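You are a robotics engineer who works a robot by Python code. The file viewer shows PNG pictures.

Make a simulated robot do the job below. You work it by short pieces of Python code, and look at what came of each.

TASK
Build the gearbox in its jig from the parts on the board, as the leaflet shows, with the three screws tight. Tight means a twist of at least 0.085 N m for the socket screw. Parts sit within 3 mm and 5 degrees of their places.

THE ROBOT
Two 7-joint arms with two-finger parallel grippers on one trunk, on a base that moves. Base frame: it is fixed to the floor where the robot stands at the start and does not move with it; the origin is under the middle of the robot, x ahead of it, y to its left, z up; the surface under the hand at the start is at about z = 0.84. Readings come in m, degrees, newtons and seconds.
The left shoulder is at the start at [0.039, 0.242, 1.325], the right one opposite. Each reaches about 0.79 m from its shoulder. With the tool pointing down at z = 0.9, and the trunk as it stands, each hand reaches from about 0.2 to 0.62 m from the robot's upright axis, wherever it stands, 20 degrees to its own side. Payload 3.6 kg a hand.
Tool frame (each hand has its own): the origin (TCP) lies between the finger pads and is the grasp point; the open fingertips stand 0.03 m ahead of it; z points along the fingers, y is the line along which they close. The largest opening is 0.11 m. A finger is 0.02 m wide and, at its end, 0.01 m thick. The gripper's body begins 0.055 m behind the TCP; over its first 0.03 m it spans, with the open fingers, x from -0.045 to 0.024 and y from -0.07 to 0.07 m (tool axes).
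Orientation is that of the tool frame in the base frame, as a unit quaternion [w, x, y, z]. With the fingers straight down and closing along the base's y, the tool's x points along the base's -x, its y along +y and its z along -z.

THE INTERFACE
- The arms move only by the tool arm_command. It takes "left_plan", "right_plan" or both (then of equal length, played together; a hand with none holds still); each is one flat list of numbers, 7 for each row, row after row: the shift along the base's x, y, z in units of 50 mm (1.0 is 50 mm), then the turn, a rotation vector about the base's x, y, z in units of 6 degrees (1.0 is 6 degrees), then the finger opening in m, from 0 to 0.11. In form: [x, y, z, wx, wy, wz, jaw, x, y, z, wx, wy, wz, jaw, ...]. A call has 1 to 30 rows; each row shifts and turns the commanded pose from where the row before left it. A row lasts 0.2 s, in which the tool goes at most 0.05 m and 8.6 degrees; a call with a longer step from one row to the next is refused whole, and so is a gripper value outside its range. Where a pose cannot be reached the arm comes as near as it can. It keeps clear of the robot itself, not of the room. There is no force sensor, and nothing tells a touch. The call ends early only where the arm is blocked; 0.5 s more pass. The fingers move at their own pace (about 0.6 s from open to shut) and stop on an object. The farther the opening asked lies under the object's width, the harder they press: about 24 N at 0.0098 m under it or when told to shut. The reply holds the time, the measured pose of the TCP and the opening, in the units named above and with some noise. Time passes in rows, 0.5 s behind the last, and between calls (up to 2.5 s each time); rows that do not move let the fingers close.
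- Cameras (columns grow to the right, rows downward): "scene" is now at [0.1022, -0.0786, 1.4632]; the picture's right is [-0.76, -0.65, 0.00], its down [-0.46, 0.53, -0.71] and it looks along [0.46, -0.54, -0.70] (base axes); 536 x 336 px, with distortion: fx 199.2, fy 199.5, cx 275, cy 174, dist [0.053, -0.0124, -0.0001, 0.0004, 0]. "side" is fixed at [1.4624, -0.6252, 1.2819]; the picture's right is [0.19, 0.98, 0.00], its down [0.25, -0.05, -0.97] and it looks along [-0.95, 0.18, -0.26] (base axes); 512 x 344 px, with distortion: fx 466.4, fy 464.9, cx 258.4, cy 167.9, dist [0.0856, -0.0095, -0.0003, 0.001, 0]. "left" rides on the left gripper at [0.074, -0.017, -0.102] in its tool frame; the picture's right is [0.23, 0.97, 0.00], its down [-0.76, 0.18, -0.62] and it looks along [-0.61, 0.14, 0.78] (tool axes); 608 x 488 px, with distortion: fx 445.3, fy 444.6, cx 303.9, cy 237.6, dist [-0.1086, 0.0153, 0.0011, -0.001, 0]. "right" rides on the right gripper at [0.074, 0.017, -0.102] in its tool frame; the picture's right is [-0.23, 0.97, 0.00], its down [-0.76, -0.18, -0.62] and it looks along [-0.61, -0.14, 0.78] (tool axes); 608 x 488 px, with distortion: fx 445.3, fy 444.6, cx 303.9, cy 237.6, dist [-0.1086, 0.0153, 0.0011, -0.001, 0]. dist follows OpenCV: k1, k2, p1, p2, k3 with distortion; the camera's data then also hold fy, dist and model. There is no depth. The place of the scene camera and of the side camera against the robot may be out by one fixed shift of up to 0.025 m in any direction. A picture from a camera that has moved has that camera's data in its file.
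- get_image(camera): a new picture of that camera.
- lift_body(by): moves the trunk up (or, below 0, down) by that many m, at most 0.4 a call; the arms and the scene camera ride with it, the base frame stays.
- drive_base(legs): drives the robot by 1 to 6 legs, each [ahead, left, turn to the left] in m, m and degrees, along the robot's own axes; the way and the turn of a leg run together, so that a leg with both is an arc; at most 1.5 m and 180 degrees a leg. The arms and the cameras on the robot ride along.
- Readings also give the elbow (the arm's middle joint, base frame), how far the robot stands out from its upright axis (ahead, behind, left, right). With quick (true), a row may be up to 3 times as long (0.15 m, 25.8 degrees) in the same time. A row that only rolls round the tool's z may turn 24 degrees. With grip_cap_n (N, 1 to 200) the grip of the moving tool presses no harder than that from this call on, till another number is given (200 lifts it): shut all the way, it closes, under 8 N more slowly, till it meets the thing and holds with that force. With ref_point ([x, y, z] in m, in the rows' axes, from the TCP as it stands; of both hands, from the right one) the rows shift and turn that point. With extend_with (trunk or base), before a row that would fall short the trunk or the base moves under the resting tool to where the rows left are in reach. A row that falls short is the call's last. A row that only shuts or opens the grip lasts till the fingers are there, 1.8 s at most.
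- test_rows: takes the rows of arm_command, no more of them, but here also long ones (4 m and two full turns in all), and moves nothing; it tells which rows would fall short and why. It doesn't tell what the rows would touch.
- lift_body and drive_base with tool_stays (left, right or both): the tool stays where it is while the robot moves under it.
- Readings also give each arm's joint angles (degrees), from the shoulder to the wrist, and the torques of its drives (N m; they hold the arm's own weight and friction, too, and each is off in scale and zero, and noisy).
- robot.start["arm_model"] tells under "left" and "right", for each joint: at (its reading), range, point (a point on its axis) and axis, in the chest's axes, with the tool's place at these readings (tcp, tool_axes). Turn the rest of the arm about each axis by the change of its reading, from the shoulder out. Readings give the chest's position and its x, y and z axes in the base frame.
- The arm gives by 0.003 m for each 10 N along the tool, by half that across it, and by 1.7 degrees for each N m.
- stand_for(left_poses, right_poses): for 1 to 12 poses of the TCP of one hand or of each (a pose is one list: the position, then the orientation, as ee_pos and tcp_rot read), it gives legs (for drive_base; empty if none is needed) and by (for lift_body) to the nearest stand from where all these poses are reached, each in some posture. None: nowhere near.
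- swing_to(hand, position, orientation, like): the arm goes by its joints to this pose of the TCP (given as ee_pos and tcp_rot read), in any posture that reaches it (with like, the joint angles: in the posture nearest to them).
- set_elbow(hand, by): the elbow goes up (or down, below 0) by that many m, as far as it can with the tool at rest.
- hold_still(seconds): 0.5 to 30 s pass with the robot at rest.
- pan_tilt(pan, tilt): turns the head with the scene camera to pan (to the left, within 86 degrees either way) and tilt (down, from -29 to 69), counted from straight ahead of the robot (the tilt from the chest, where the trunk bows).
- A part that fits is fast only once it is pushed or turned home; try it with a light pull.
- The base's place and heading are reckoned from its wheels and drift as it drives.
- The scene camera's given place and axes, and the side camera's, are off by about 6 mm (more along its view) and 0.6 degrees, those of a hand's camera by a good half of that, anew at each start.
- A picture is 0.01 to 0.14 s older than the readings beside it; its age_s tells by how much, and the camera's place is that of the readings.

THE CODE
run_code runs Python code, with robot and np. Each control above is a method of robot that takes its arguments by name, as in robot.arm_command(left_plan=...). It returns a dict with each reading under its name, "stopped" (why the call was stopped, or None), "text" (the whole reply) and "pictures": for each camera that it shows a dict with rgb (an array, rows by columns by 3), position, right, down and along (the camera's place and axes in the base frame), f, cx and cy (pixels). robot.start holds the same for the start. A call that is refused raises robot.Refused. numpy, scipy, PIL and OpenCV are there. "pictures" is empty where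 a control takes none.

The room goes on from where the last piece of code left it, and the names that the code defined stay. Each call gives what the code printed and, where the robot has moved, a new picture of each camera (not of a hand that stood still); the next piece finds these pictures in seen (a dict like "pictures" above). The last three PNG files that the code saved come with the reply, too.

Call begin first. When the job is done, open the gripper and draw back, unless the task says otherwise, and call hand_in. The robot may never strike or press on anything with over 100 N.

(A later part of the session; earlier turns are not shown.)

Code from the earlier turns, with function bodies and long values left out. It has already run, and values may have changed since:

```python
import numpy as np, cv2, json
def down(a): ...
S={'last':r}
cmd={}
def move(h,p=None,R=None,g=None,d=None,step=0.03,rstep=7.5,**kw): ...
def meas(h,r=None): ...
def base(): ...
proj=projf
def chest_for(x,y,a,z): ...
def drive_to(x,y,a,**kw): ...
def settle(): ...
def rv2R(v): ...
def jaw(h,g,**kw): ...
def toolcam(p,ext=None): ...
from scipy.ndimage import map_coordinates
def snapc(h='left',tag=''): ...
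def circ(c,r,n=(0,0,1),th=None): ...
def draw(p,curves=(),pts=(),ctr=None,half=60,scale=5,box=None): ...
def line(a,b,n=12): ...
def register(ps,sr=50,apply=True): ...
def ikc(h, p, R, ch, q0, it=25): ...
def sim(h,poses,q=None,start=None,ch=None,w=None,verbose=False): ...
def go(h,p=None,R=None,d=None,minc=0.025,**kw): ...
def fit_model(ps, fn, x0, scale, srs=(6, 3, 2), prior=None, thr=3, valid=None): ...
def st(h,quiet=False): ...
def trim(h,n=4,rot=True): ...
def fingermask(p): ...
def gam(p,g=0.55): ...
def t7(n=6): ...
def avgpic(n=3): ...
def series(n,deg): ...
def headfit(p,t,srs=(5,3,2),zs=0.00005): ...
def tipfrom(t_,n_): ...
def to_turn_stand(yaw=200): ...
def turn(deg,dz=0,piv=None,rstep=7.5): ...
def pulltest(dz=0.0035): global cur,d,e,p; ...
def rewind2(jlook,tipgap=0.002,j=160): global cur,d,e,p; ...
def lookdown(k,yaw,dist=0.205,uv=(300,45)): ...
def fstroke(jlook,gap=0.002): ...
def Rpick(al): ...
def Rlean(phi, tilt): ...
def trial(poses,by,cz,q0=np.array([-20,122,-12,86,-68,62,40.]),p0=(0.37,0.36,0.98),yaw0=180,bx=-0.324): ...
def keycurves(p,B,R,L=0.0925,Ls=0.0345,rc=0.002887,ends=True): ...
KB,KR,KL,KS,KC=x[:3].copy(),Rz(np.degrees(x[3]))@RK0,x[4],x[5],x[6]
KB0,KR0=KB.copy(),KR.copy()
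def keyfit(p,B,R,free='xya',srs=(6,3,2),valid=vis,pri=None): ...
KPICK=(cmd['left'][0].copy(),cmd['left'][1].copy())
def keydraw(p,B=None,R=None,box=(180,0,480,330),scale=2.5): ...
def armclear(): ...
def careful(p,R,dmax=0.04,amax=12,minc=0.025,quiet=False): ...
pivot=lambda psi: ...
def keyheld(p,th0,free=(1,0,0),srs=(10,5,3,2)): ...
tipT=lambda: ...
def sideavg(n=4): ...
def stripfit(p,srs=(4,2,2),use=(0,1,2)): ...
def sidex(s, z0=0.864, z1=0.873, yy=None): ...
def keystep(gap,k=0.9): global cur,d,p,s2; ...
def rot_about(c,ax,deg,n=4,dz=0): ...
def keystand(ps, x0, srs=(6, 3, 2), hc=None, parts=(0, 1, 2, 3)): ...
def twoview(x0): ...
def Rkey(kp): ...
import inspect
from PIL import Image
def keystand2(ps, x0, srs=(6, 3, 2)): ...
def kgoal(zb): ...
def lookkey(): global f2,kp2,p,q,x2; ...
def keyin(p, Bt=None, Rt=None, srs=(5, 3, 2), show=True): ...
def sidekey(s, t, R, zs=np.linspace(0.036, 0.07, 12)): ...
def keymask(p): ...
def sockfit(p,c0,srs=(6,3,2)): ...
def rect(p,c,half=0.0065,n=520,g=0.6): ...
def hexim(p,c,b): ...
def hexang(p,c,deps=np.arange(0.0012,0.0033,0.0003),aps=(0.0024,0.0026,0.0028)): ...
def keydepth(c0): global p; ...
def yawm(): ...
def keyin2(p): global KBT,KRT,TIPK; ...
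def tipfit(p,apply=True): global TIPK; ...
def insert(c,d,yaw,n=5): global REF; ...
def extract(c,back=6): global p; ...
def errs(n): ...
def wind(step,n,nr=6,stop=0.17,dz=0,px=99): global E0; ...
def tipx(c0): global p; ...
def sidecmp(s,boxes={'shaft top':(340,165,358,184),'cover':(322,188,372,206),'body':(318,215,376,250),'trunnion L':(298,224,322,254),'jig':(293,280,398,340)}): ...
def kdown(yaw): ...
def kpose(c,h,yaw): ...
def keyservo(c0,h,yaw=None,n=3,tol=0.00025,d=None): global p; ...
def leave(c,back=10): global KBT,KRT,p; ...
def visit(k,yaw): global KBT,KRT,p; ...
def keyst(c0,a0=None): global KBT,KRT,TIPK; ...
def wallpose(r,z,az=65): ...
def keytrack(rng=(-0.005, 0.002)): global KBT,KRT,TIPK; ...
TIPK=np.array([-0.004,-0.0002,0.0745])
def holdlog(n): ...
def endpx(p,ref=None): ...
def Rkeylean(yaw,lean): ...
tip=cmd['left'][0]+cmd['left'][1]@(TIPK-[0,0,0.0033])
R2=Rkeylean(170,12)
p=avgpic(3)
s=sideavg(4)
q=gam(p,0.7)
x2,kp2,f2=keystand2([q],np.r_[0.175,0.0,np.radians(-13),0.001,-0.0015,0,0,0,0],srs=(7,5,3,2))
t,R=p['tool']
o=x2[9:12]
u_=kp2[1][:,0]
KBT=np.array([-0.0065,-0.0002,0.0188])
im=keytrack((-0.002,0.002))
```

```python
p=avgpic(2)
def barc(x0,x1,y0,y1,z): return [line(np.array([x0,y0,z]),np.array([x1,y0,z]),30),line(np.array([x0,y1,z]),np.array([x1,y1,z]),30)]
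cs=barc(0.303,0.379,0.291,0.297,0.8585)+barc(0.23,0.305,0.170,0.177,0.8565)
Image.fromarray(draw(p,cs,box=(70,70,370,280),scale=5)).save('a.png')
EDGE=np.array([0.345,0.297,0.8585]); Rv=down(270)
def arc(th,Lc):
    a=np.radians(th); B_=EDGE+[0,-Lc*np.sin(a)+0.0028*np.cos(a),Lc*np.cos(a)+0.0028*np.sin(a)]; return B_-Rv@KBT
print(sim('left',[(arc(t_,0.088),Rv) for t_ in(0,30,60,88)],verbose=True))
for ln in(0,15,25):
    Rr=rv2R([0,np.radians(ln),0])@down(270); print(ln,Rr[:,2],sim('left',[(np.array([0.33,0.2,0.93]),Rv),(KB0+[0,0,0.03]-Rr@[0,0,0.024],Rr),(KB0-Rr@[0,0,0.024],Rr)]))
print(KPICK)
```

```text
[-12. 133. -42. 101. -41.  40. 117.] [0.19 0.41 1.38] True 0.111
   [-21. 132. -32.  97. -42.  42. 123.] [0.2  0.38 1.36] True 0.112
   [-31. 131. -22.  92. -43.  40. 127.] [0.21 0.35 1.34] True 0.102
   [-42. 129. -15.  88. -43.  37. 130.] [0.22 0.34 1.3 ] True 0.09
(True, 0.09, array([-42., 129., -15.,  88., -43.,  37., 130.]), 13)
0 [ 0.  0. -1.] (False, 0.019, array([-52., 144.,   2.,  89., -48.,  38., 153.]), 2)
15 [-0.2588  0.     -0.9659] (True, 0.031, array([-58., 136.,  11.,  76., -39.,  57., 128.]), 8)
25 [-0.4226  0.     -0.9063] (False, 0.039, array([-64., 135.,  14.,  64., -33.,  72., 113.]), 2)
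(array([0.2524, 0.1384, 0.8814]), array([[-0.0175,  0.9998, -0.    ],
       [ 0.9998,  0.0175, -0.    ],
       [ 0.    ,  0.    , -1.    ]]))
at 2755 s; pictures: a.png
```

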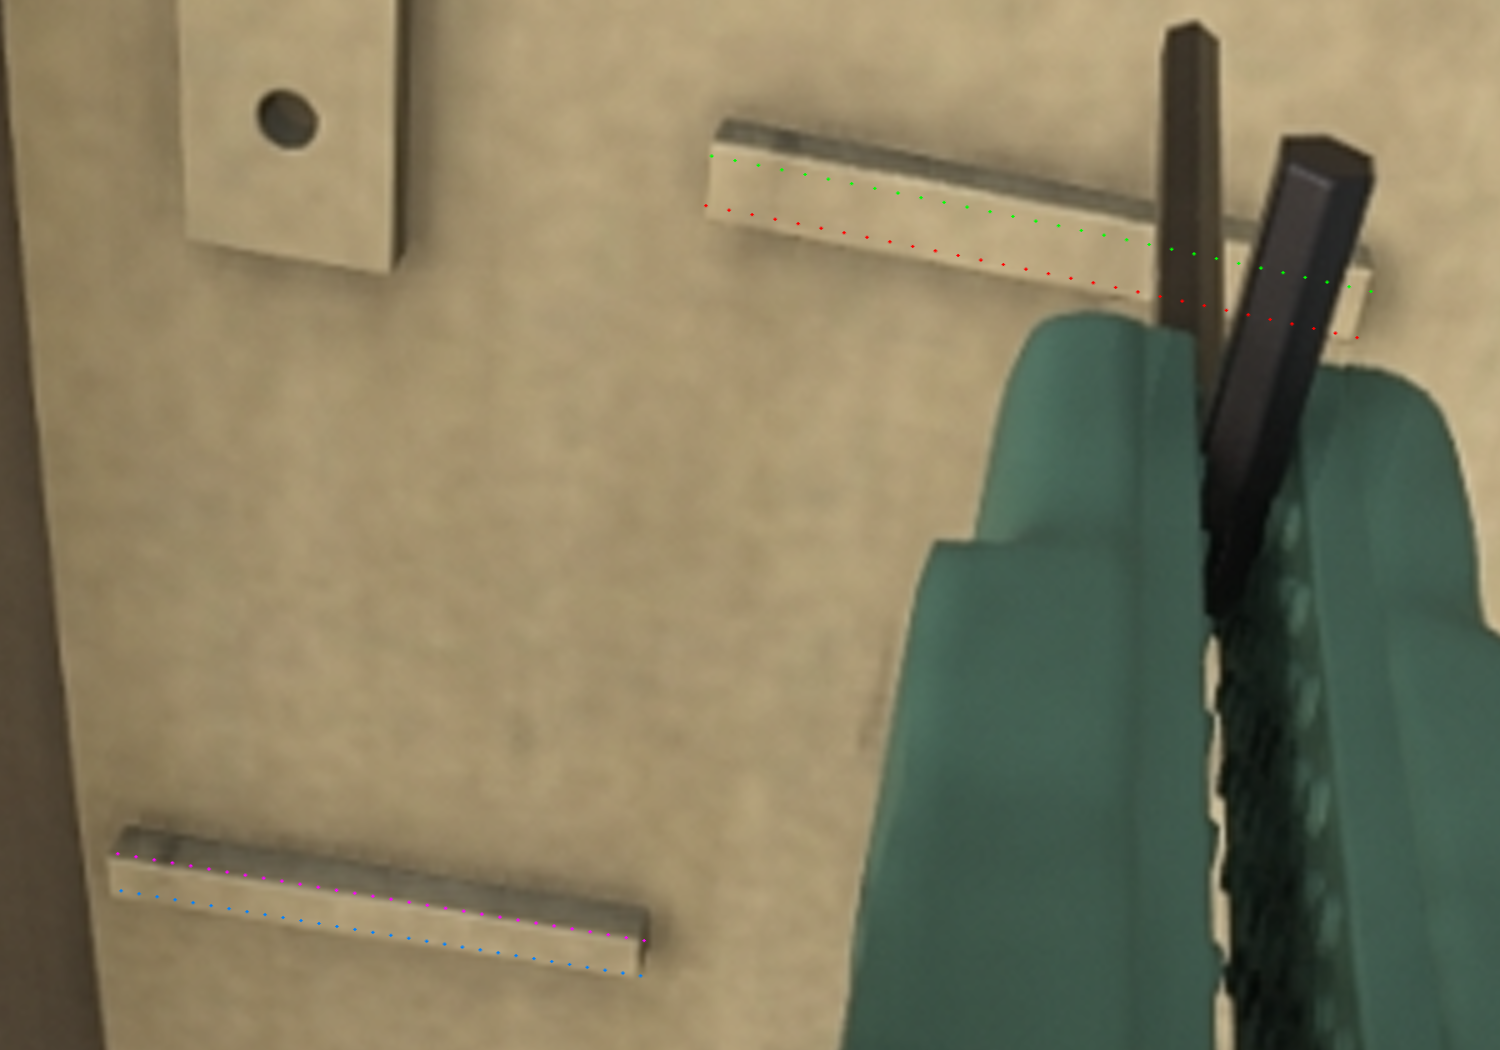

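```python
EDGE=np.array([0.345,0.2992,0.8585]); trim('left',1,rot=False)
go('left',arc(3.6,0.088)+[0,0.005,0.012],Rv,step=0.01); settle(); st('left'); go('left',arc(3.6,0.088)+[0,0.004,0],Rv,step=0.004); settle(); st('left'); ims=[draw(snapc(),[],box=(250,0,400,260),scale=2.4)]
for t_ in(15,30,45):
    go('left',arc(t_-7,0.088),step=0.004); go('left',arc(t_,0.088),step=0.004); settle(); st('left'); p=snapc(); ims.append(draw(gam(p,0.7),[],box=(250,0,400,260),scale=2.4))
Image.fromarray(np.hstack(ims)).save('a.png')
```

```text
trim [-1.2  0.9  0.6] [ 0. -0. -0.] 1
left p [0.3463 0.3067 0.9756] err mm [ 1.4 -1.  -1.8] rot [ 0.35 -0.08 -0.44] w 0.0046 J [-11.7, 134.4, -42.5, 100.9, -39.2, 41.5, 115.1] t 2756.6
left p [0.3464 0.3055 0.965 ] err mm [ 1.6 -1.2 -0.4] rot [ 0.35 -0.08 -0.44] w 0.0046 J [-13.6, 133.2, -41.5, 100.5, -39.2, 39.8, 116.0] t 2758.2
left p [0.3459 0.284  0.9613] err mm [ 1.  -1.4 -1.8] rot [ 0.6  -0.16 -0.33] w 0.0046 J [-17.7, 133.9, -37.0, 99.0, -38.8, 40.4, 118.1] t 2760.7
left p [0.3455 0.2645 0.9545] err mm [ 0.6  0.6 -0.5] rot [ 0.6  -0.16 -0.33] w 0.0046 J [-21.2, 133.3, -32.2, 97.0, -40.8, 41.3, 121.5] t 2763.4
left p [0.3448 0.244  0.9416] err mm [-0.1 -1.2  0. ] rot [ 0.6  -0.16 -0.33] w 0.0046 J [-26.4, 133.2, -27.6, 94.8, -40.3, 40.7, 123.3] t 2766.0
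at 2766 s; pictures: scene, left, side, a.png
```

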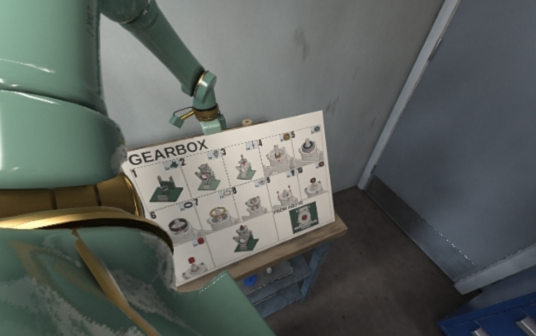

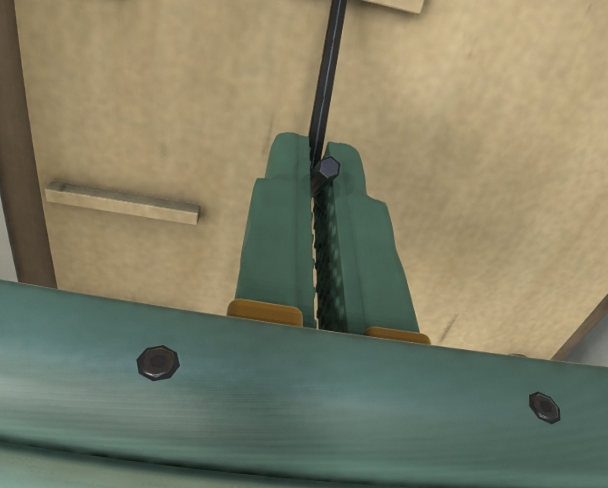

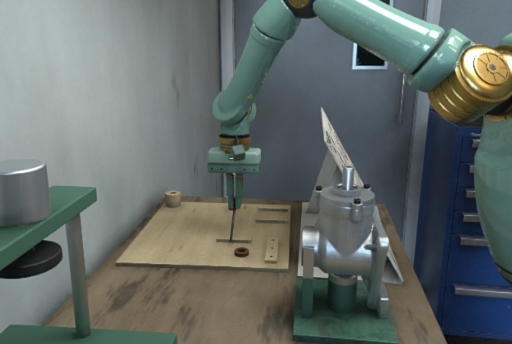

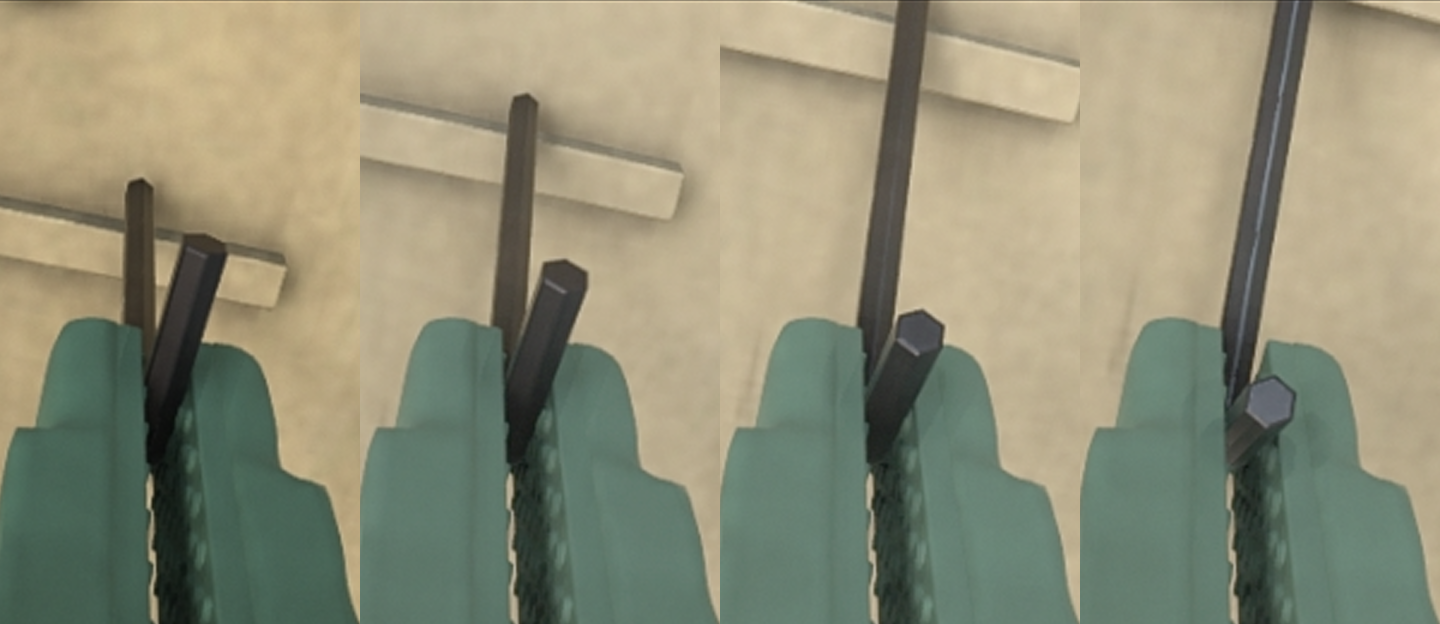

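```python
def foldfit(th0,B0,contact=True):
    p=avgpic(2); cc=toolcam(gam(p,0.7)); cc['fm']=fingermask(p); t,R=p['tool']; e=R.T@(EDGE-t); g=cc['rgb'].astype(np.float32).mean(2)
    def pose(y):
        B_=np.array([y[0],-0.0002,y[1]]); dv=e-B_; th=np.arctan2(dv[0],dv[2])+np.arcsin(0.0028/np.hypot(dv[0],dv[2]))+y[2]
        return B_,rv2R([0,th,0])@rv2R([0,0,y[3]])@np.array([[0,1,0],[0,0,1],[1,0,0.]])
    def hexa(y):
        B_,R_=pose(y); u,v,w=R_.T; H=[B_+v*KS+KC*(np.cos(a)*u+np.sin(a)*w) for a in np.radians(np.arange(0,361,60))]
        return [(line(H[i]*0.8+H[i+1]*0.2,H[i]*0.2+H[i+1]*0.8,4),0) for i in range(6)]
    best=None
    for bx in B0[0]+np.arange(-0.003,0.008,0.0003):
        for bz in B0[2]+np.arange(-0.003,0.007,0.0004):
            uv=proj(cc,np.vstack([P3 for P3,_ in hexa([bx,bz,0,0])])).reshape(6,4,2); tt=uv[:,-1]-uv[:,0]; nr=(np.stack([tt[:,1],-tt[:,0]],1)/np.linalg.norm(tt,axis=1)[:,None])[:,None]
            dv=map_coordinates(g,(uv+nr).reshape(-1,2).T[::-1],order=1)-map_coordinates(g,(uv-nr).reshape(-1,2).T[::-1],order=1); sc=(np.abs(dv.reshape(6,4).mean(1))**0.5).sum()
            if best is None or sc>best[0]: best=(sc,bx,bz)
    f=lambda q,y:keycurves(q,*pose(y),KL,KS,KC)[:2]+hexa(y)
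    y=fit_model([cc],f,[best[1],best[2],0,0],[.001,.001,.02,.02],srs=(2,2),prior=[.003,.003,.004,.003],valid=lambda q,ci,P3,uv:(P3[:,0]>0.014) if ci<2 else np.ones(len(uv),bool))
    B_,R_=pose(y); print('bend',np.round(B_*1000,1),'angle %.1f'%np.degrees(np.arctan2(R_[0,0],R_[2,0]))); return B_,R_,draw(cc,[a for a,_ in f(cc,y)]+[circ(B_,0.0005)],box=(270,60,390,260),scale=4)
b_,r_,im=foldfit(45,KBT); Image.fromarray(im).save('a.png')
```

```text
fit med 0.13 inl 59/60
bend [-5.2 -0.2 22. ] angle 47.0
at 2766 s; pictures: a.png
```

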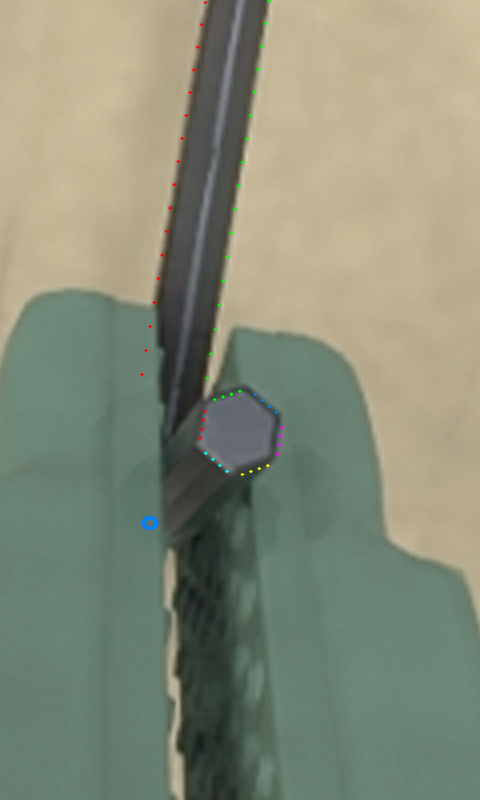

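```python
KBT,KRT=b_,r_; ims=[]
go('left',arc(55,0.086),step=0.004); go('left',arc(63,0.086),step=0.004); settle(); st('left'); KBT,KRT,im=foldfit(63,KBT); ims.append(im)
go('left',arc(71,0.084),step=0.004); go('left',arc(79,0.084),step=0.004); settle(); st('left'); p=avgpic(2); ims.append(draw(gam(p,0.6),[],box=(270,60,390,260),scale=4))
s=sideavg(3); ims.append(draw(s,[],ctr=np.array([0.345,0.25,0.88]),half=40,scale=10))
Image.fromarray(np.hstack(ims)).save('a.png')
```

```text
left p [0.345  0.2268 0.9217] err mm [-0.2 -2.3 -0.3] rot [ 0.71 -0.15 -0.33] w 0.0047 J [-32.9, 132.9, -22.6, 91.8, -39.6, 39.8, 125.0] t 2768.7
fit med 0.15 inl 51/62
bend [-4.4 -0.2 24.4] angle 62.3
left p [0.3444 0.219  0.9027] err mm [-0.8 -2.6  1. ] rot [ 0.6  -0.16 -0.33] w 0.0046 J [-37.9, 132.3, -19.2, 89.8, -39.0, 38.0, 126.1] t 2771.1
at 2771 s; pictures: scene, left, side, a.png
```

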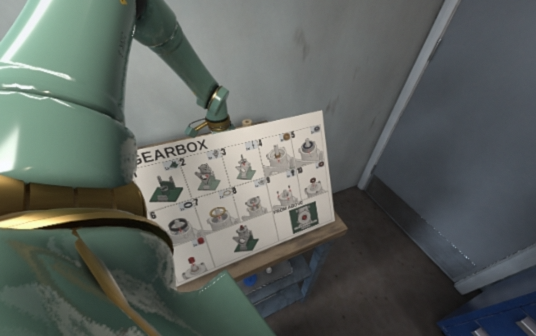

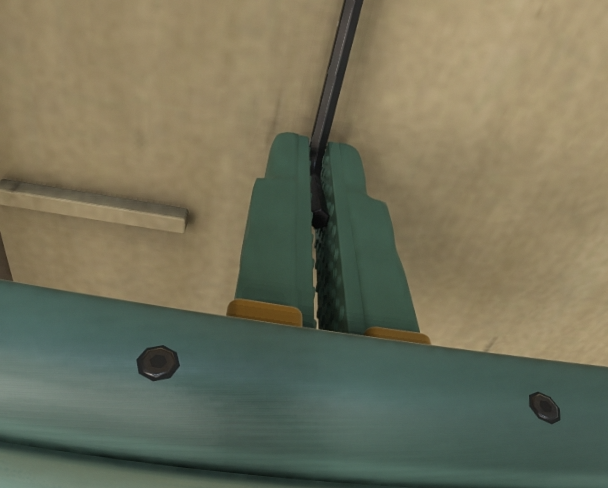

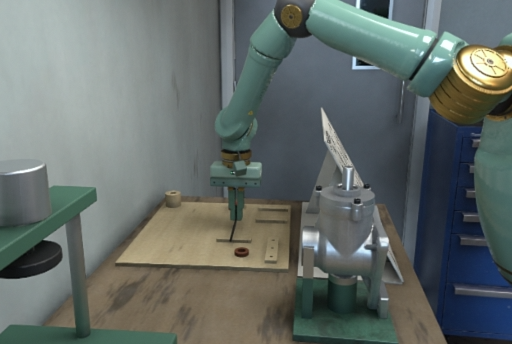

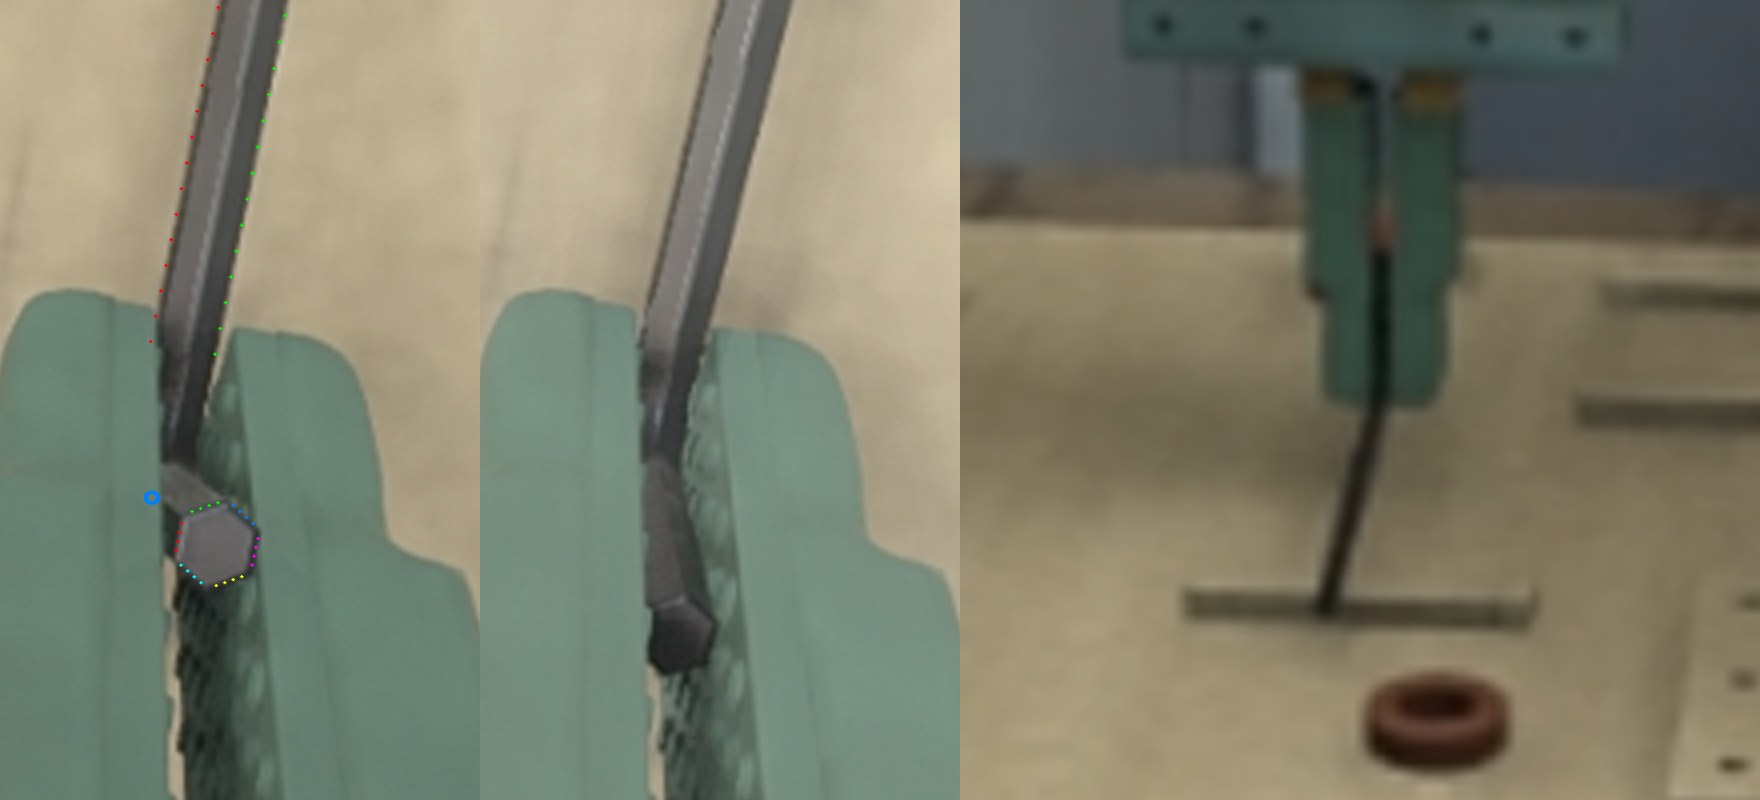

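```python
KBT=np.array([-0.0028,-0.0002,0.026]); go('left',arc(88.5,0.082),step=0.003); settle(); st('left'); p=avgpic(2); ims=[]
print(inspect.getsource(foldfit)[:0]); b_,r_,im=foldfit(88,KBT-[0.001,0,0.002]); ims.append(im)
go('left',d=[0,0,0.045],step=0.01); settle(); s=sideavg(3); ims.append(draw(s,[a for a,_ in keycurves(s,meas('left')[0]+meas('left')[1]@b_,meas('left')[1]@r_,KL,KS,KC)],ctr=np.array([0.345,0.25,0.92]),half=40,scale=10))
Image.fromarray(np.hstack(ims)).save('a.png')
b0_,h0_=base()
for by in(0.387,0.34,0.30,0.26):
  ch=chest_for(-0.322,by,-70,1.205)
  for ln in(10,20):
    Rr=rv2R([0,np.radians(ln),0])@down(270); q,ok=ikc('left',np.array([0.345,by-0.17,0.93]),Rv,ch,np.array(S['last']['left_joint angles']),60)
    print(by,ln,sim('left',[(KB0+[0.01,0,0.05]-Rr@[0,0,0.026],Rr),(KB0-Rr@[-0.002,0,0.026],Rr)],q=q,start=(np.array([0.345,by-0.17,0.93]),Rv),ch=ch))
print(meas('right'),S['last']['stands out'])
```

```text
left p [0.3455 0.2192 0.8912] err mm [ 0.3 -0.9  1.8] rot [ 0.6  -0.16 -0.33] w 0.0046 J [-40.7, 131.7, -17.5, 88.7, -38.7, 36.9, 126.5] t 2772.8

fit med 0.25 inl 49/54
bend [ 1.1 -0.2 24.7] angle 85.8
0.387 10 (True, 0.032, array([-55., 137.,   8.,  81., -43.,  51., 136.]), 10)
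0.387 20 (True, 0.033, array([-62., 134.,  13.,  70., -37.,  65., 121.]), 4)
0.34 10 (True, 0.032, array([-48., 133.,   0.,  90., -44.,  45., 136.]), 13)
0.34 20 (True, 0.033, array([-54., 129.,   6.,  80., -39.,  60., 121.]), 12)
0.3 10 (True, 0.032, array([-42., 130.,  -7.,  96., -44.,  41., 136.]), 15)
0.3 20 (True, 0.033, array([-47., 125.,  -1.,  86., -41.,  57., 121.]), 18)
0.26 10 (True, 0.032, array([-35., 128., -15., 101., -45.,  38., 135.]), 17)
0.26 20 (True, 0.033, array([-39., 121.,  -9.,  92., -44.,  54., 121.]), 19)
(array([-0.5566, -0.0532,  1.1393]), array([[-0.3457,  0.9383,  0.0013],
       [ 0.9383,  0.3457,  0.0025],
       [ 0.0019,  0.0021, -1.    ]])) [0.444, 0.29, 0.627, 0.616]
at 2775 s; pictures: scene, left, side, a.png
```

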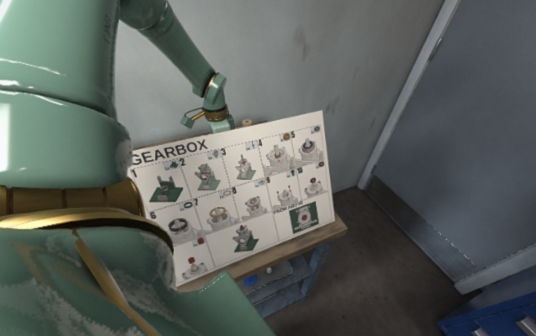

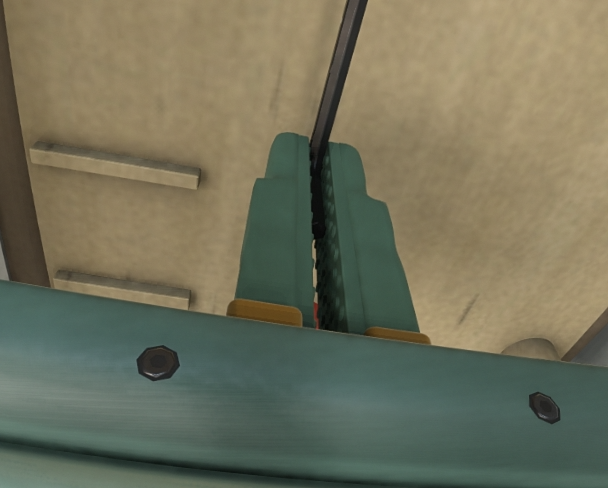

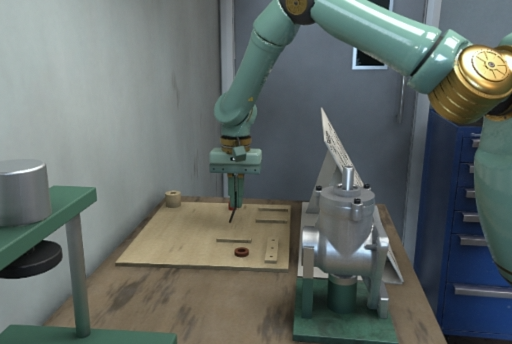

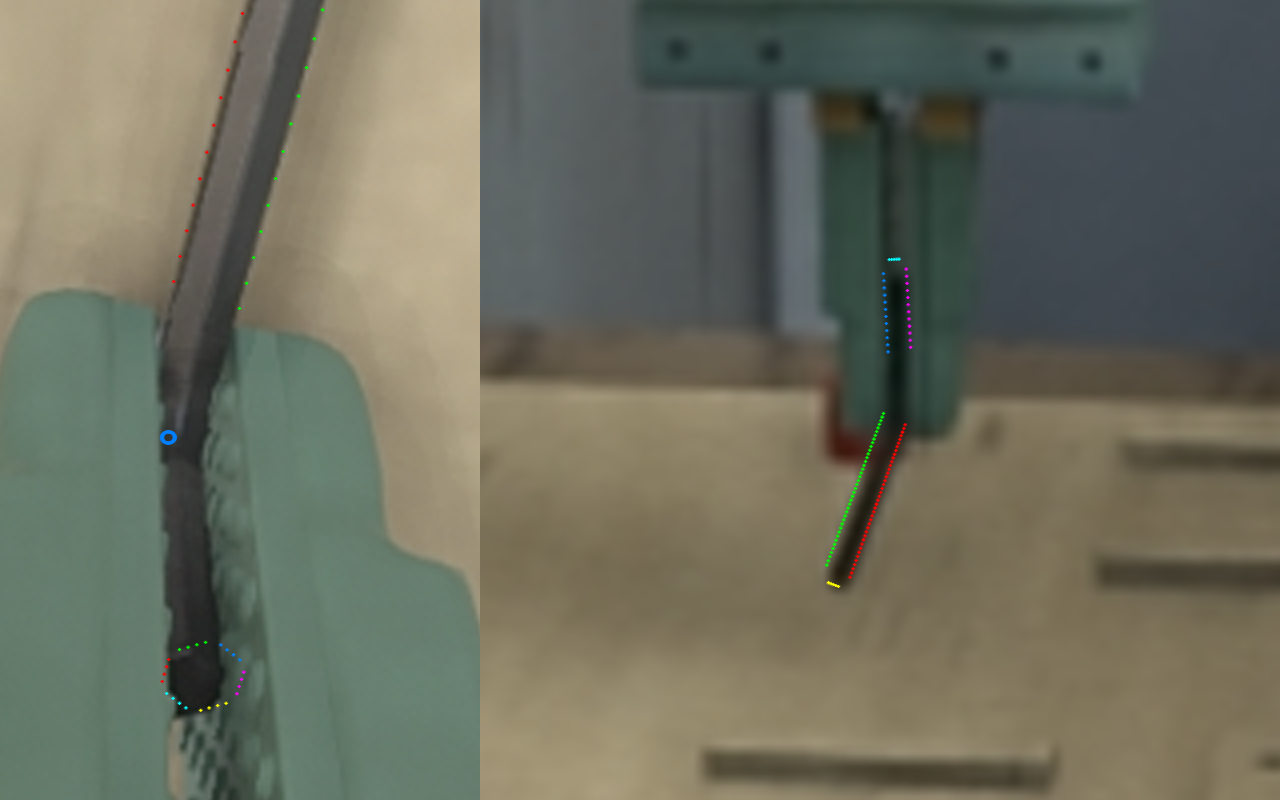

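```python
KBT=np.array([0.0002,-0.0002,0.0255]); KRT=r_
go('left',[0.345,0.27,0.98],Rv,step=0.015); drive_to(-0.322,0.30,-70); st('left')
go('left',[0.33,0.12,0.99],Rv); settle(); st('left'); pa=avgpic(2)
go('left',[0.34,0.18,1.0],down(200)); settle(); st('left'); pb=avgpic(2)
register([pa,pb],sr=12); print(armclear(),base())
```

```text
base (array([-0.3217,  0.3022]), np.float64(-70.03)) None [0.401, 0.319, 0.643, 0.616] []
left p [0.3438 0.1793 0.9788] err mm [0. 0. 0.] rot [0. 0. 0.] w 0.0046 J [-16.7, 135.4, -35.0, 98.2, -39.7, 43.9, 118.8] t 2778.1
left p [0.3295 0.122  0.9904] err mm [-0.5  2.   0.4] rot [-0.13  0.1   0.14] w 0.0046 J [-21.7, 136.9, -24.0, 95.4, -43.5, 48.4, 126.8] t 2779.7
left p [0.3388 0.182  1.0006] err mm [-1.2  2.   0.6] rot [-0.15  0.21 -0.01] w 0.0046 J [-3.5, 127.6, -32.7, 99.2, -62.4, 55.8, 59.3] t 2782.5
reg 25 / 25 shift [-0.3 -0.9] yaw -0.44 rms 0.27
frame -103.2087237211998 [ 0.3853 -0.1197  0.    ] base (array([-0.3225,  0.2977]), np.float64(-69.59))
reg 25 / 25 shift [-0. -0.] yaw 0.00 rms 0.27
frame -103.20854392690335 [ 0.3853 -0.1197  0.    ] base (array([-0.3225,  0.2977]), np.float64(-69.59))
0.10965811281020149 (array([-0.3225,  0.2977]), np.float64(-69.59))
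at 2783 s; pictures: scene, right, left, side
```

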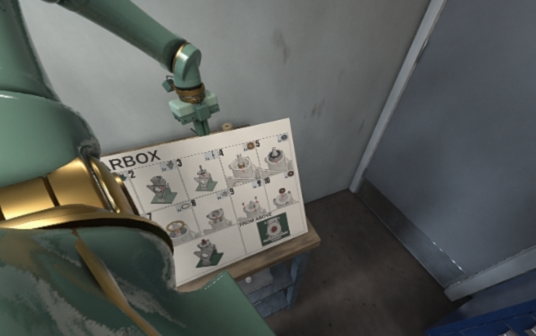

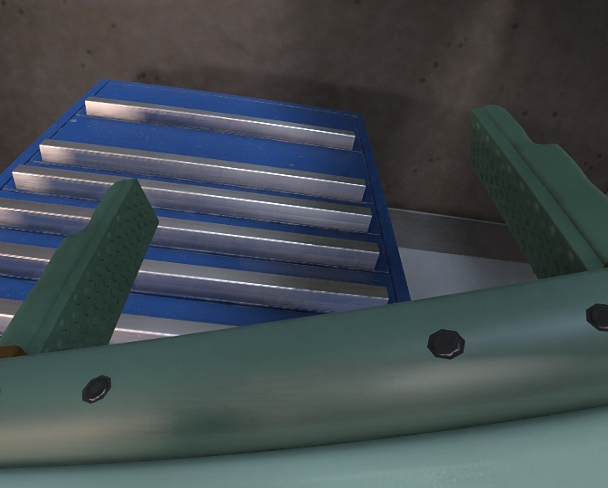

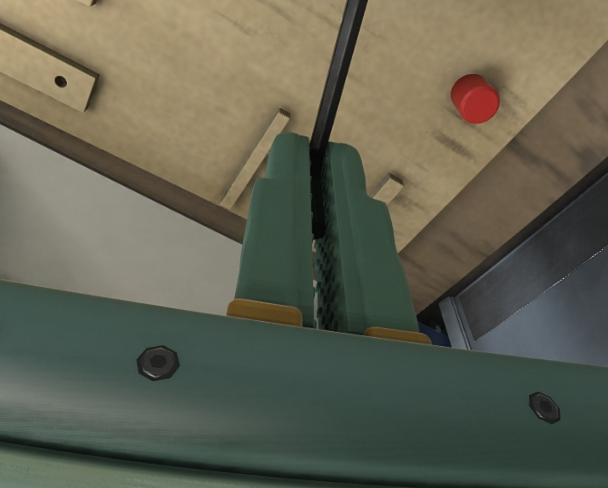

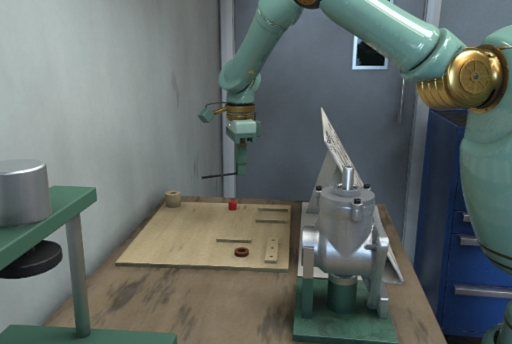

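```python
print(KB0,KR0); trim('left',1,rot=False)
Rr=rv2R([0,np.radians(12),0])@down(271); BT=KB0+[-0.0035,0,0]
careful([0.30,0.11,0.97],Rr,dmax=0.04,amax=30); go('left',BT+[0,0,0.025]-Rr@KBT,Rr,step=0.012,minc=0.02); settle(); st('left'); print(armclear())
p=avgpic(2); s=sideavg(3); t,R=p['tool']
cs=barc(0.23,0.305,0.085,0.097,0.8565)+barc(0.23,0.305,0.170,0.177,0.8565)+[line(KB0,KB0+KR0[:,0]*KL,40),line(KB0,KB0+KR0[:,1]*KS,15)]
Image.fromarray(np.hstack([draw(p,cs,box=(150,0,500,280),scale=3),draw(s,cs+[a for a,_ in keycurves(s,t+R@KBT,R@KRT,KL,KS,KC)],ctr=KB0+[0,0.04,0.02],half=35,scale=12)])).save('a.png')
```

```text
[0.2523 0.0911 0.8593] [[-0.0159  0.9999  0.    ]
 [ 0.9999  0.0159  0.    ]
 [ 0.      0.     -1.    ]]
trim [-1.2  2.   0.6] [-0.  0. -0.] 1
   [-13 129 -26  96 -56  58  81] elbow [0.19 0.32 1.36] clear 0.093
   [-20 130 -21  93 -50  60 101] elbow [0.2  0.3  1.35] clear 0.084
   [-27 132 -17  91 -41  59 120] elbow [0.19 0.28 1.35] clear 0.083
left p [0.2537 0.0906 0.9084] err mm [-0.5 -0.3 -0.8] rot [-0.17 -0.22  0.22] w 0.0046 J [-37.6, 133.0, -10.5, 96.9, -38.5, 44.8, 130.8] t 2788.4
0.03957286039113775
at 2788 s; pictures: scene, left, side, a.png
```

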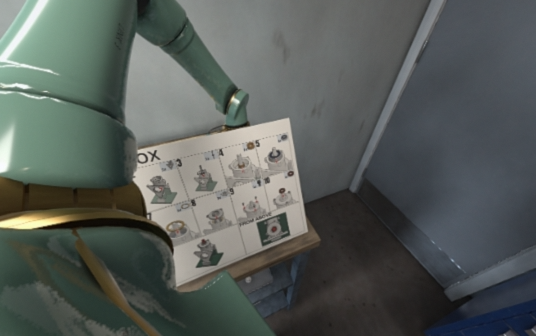

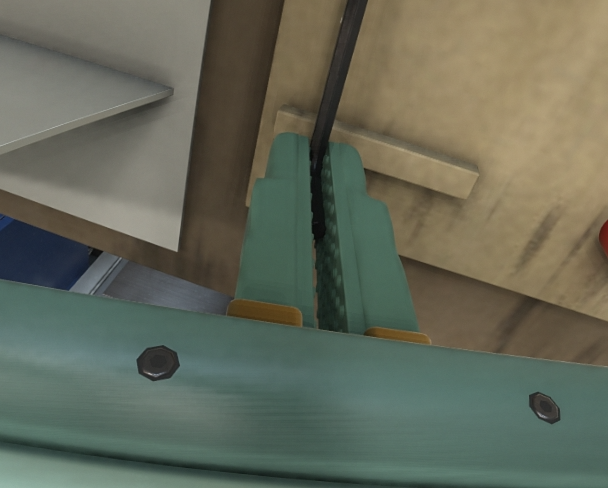

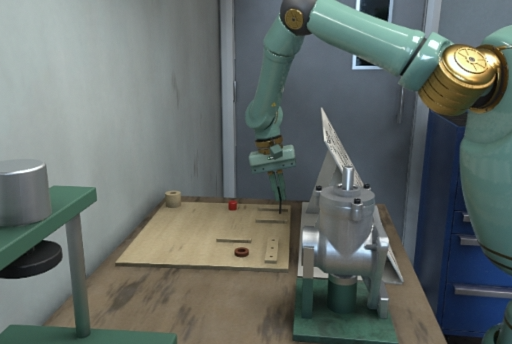

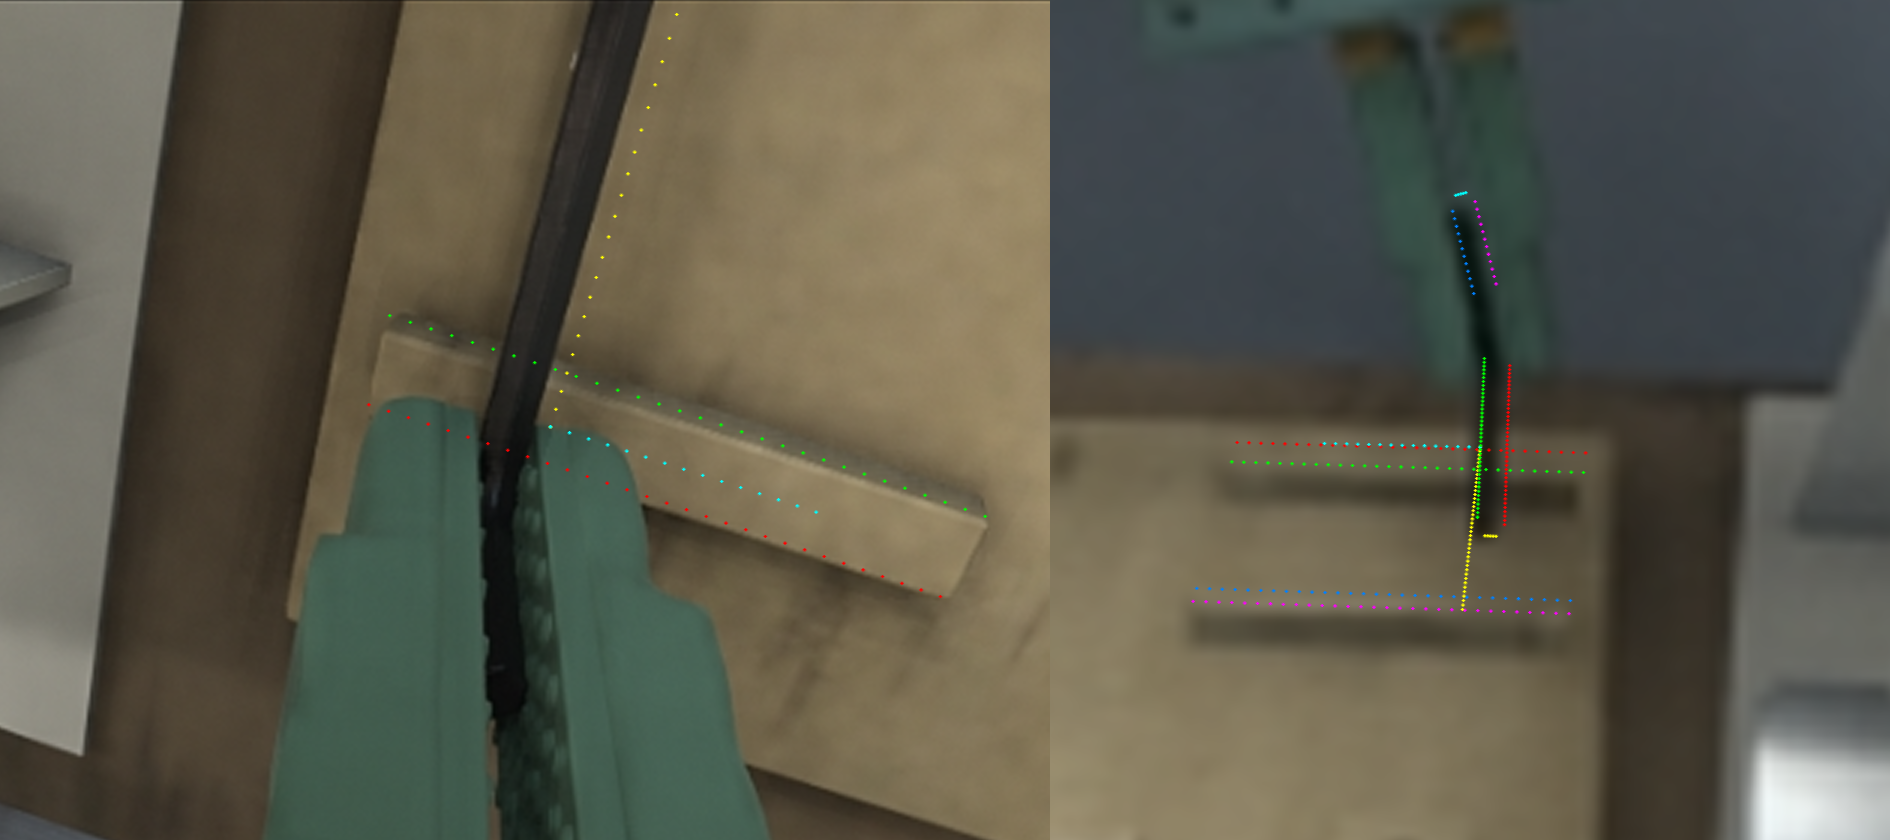

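```python
go('left',d=[0,-0.0013,-0.017],step=0.005,minc=0.02); settle(); st('left')
for i in range(4):
    z=np.mean([(settle(),meas('left')[0][2])[1] for _ in range(2)]); print(z)
    if z<0.8878: break
    move('left',d=[0,0,-min(0.002,z-0.887)],step=0.001)
st('left'); p=avgpic(2); s=sideavg(3); t,R=p['tool']
Image.fromarray(np.hstack([draw(gam(p,0.7),cs,box=(150,0,500,280),scale=3),draw(s,[],ctr=KB0+[0,0.04,0.02],half=35,scale=12)])).save('a.png')
```

```text
left p [0.2539 0.0885 0.8913] err mm [-0.4 -1.  -0.9] rot [-0.17 -0.22  0.22] w 0.0046 J [-41.5, 132.6, -8.4, 95.4, -38.0, 43.2, 131.0] t 2790.0
0.8908
0.8904
0.8887
0.8887
left p [0.255  0.088  0.8887] err mm [ 0.7 -1.6  3.9] rot [0.24 0.06 0.06] w 0.0046 J [-42.8, 132.7, -7.7, 94.4, -37.9, 43.7, 130.6] t 2796.4
at 2796 s; pictures: scene, left, side, a.png
```

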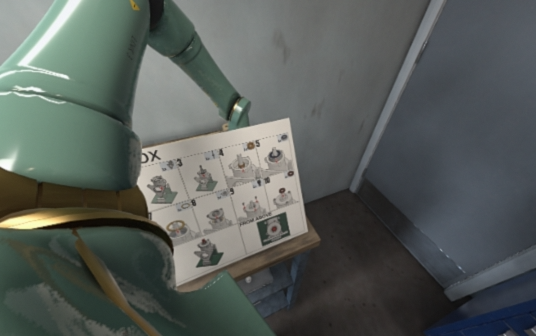

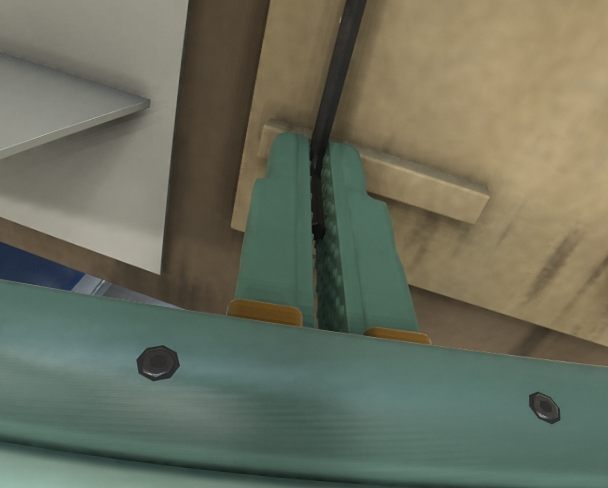

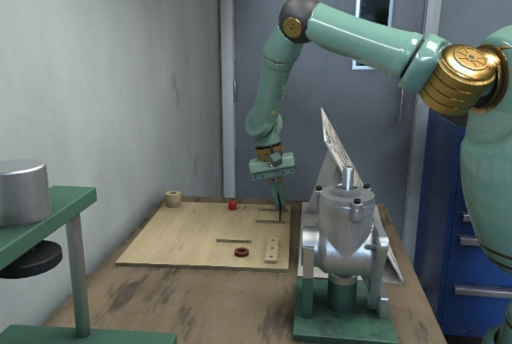

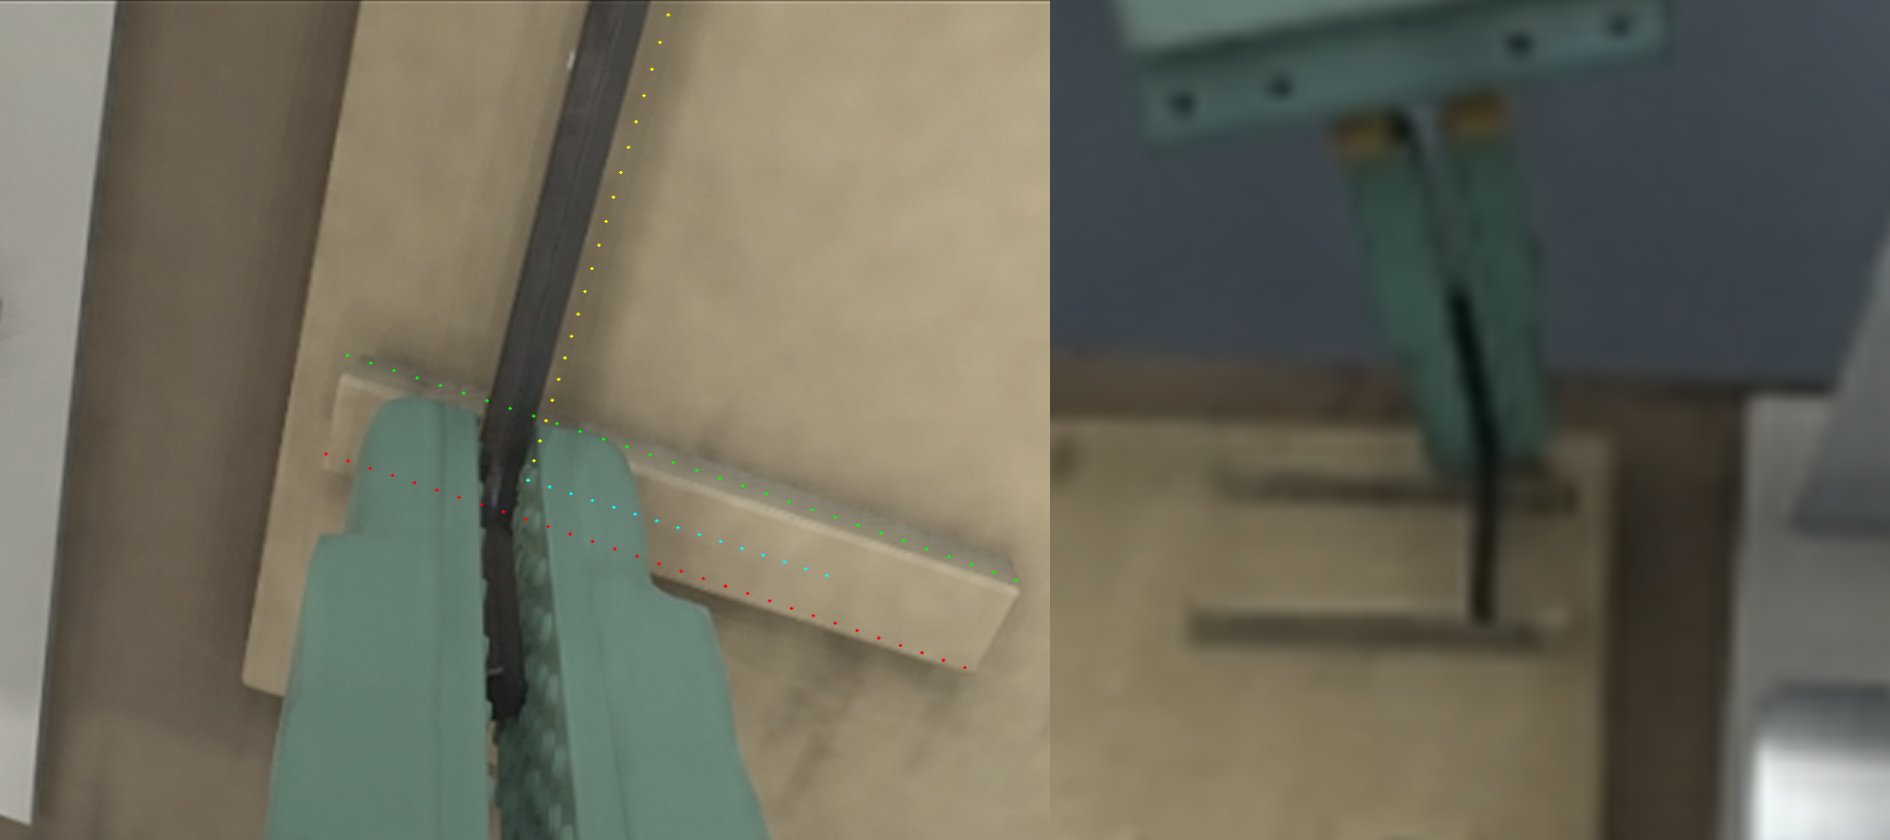

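```python
move('left',d=[0,0.0012,0.005],step=0.002); settle(); st('left')
ims=[]; yv=Rr[:,1]*np.sign(Rr[0,1]); w0=0.0047
for w in(0.008,0.014,0.020,0.027,0.034,0.042):
    dw=w-w0; w0=w; move('left',d=yv*dw/2+[0,0,dw*np.sin(np.radians(12))],g=w); settle()
    if w in(0.008,0.020,0.034,0.042): ims.append(draw(gam(snapc(),0.7),[],box=(230,40,430,280),scale=2.4))
st('left'); Image.fromarray(np.hstack(ims)).save('a.png')
```

```text
left p [0.2554 0.0894 0.8897] err mm [ 1.2 -1.4 -0.1] rot [-0.21  0.12  0.23] w 0.0046 J [-42.0, 132.2, -8.2, 94.9, -37.9, 43.4, 130.4] t 2797.8
left p [0.2733 0.0898 0.8924] err mm [ 0.8 -1.3 -1.3] rot [-0.1   0.13  0.21] w 0.0422 J [-42.5, 131.1, -7.9, 91.0, -38.2, 47.0, 127.1] t 2805.6
at 2806 s; pictures: scene, left, side, a.png
```

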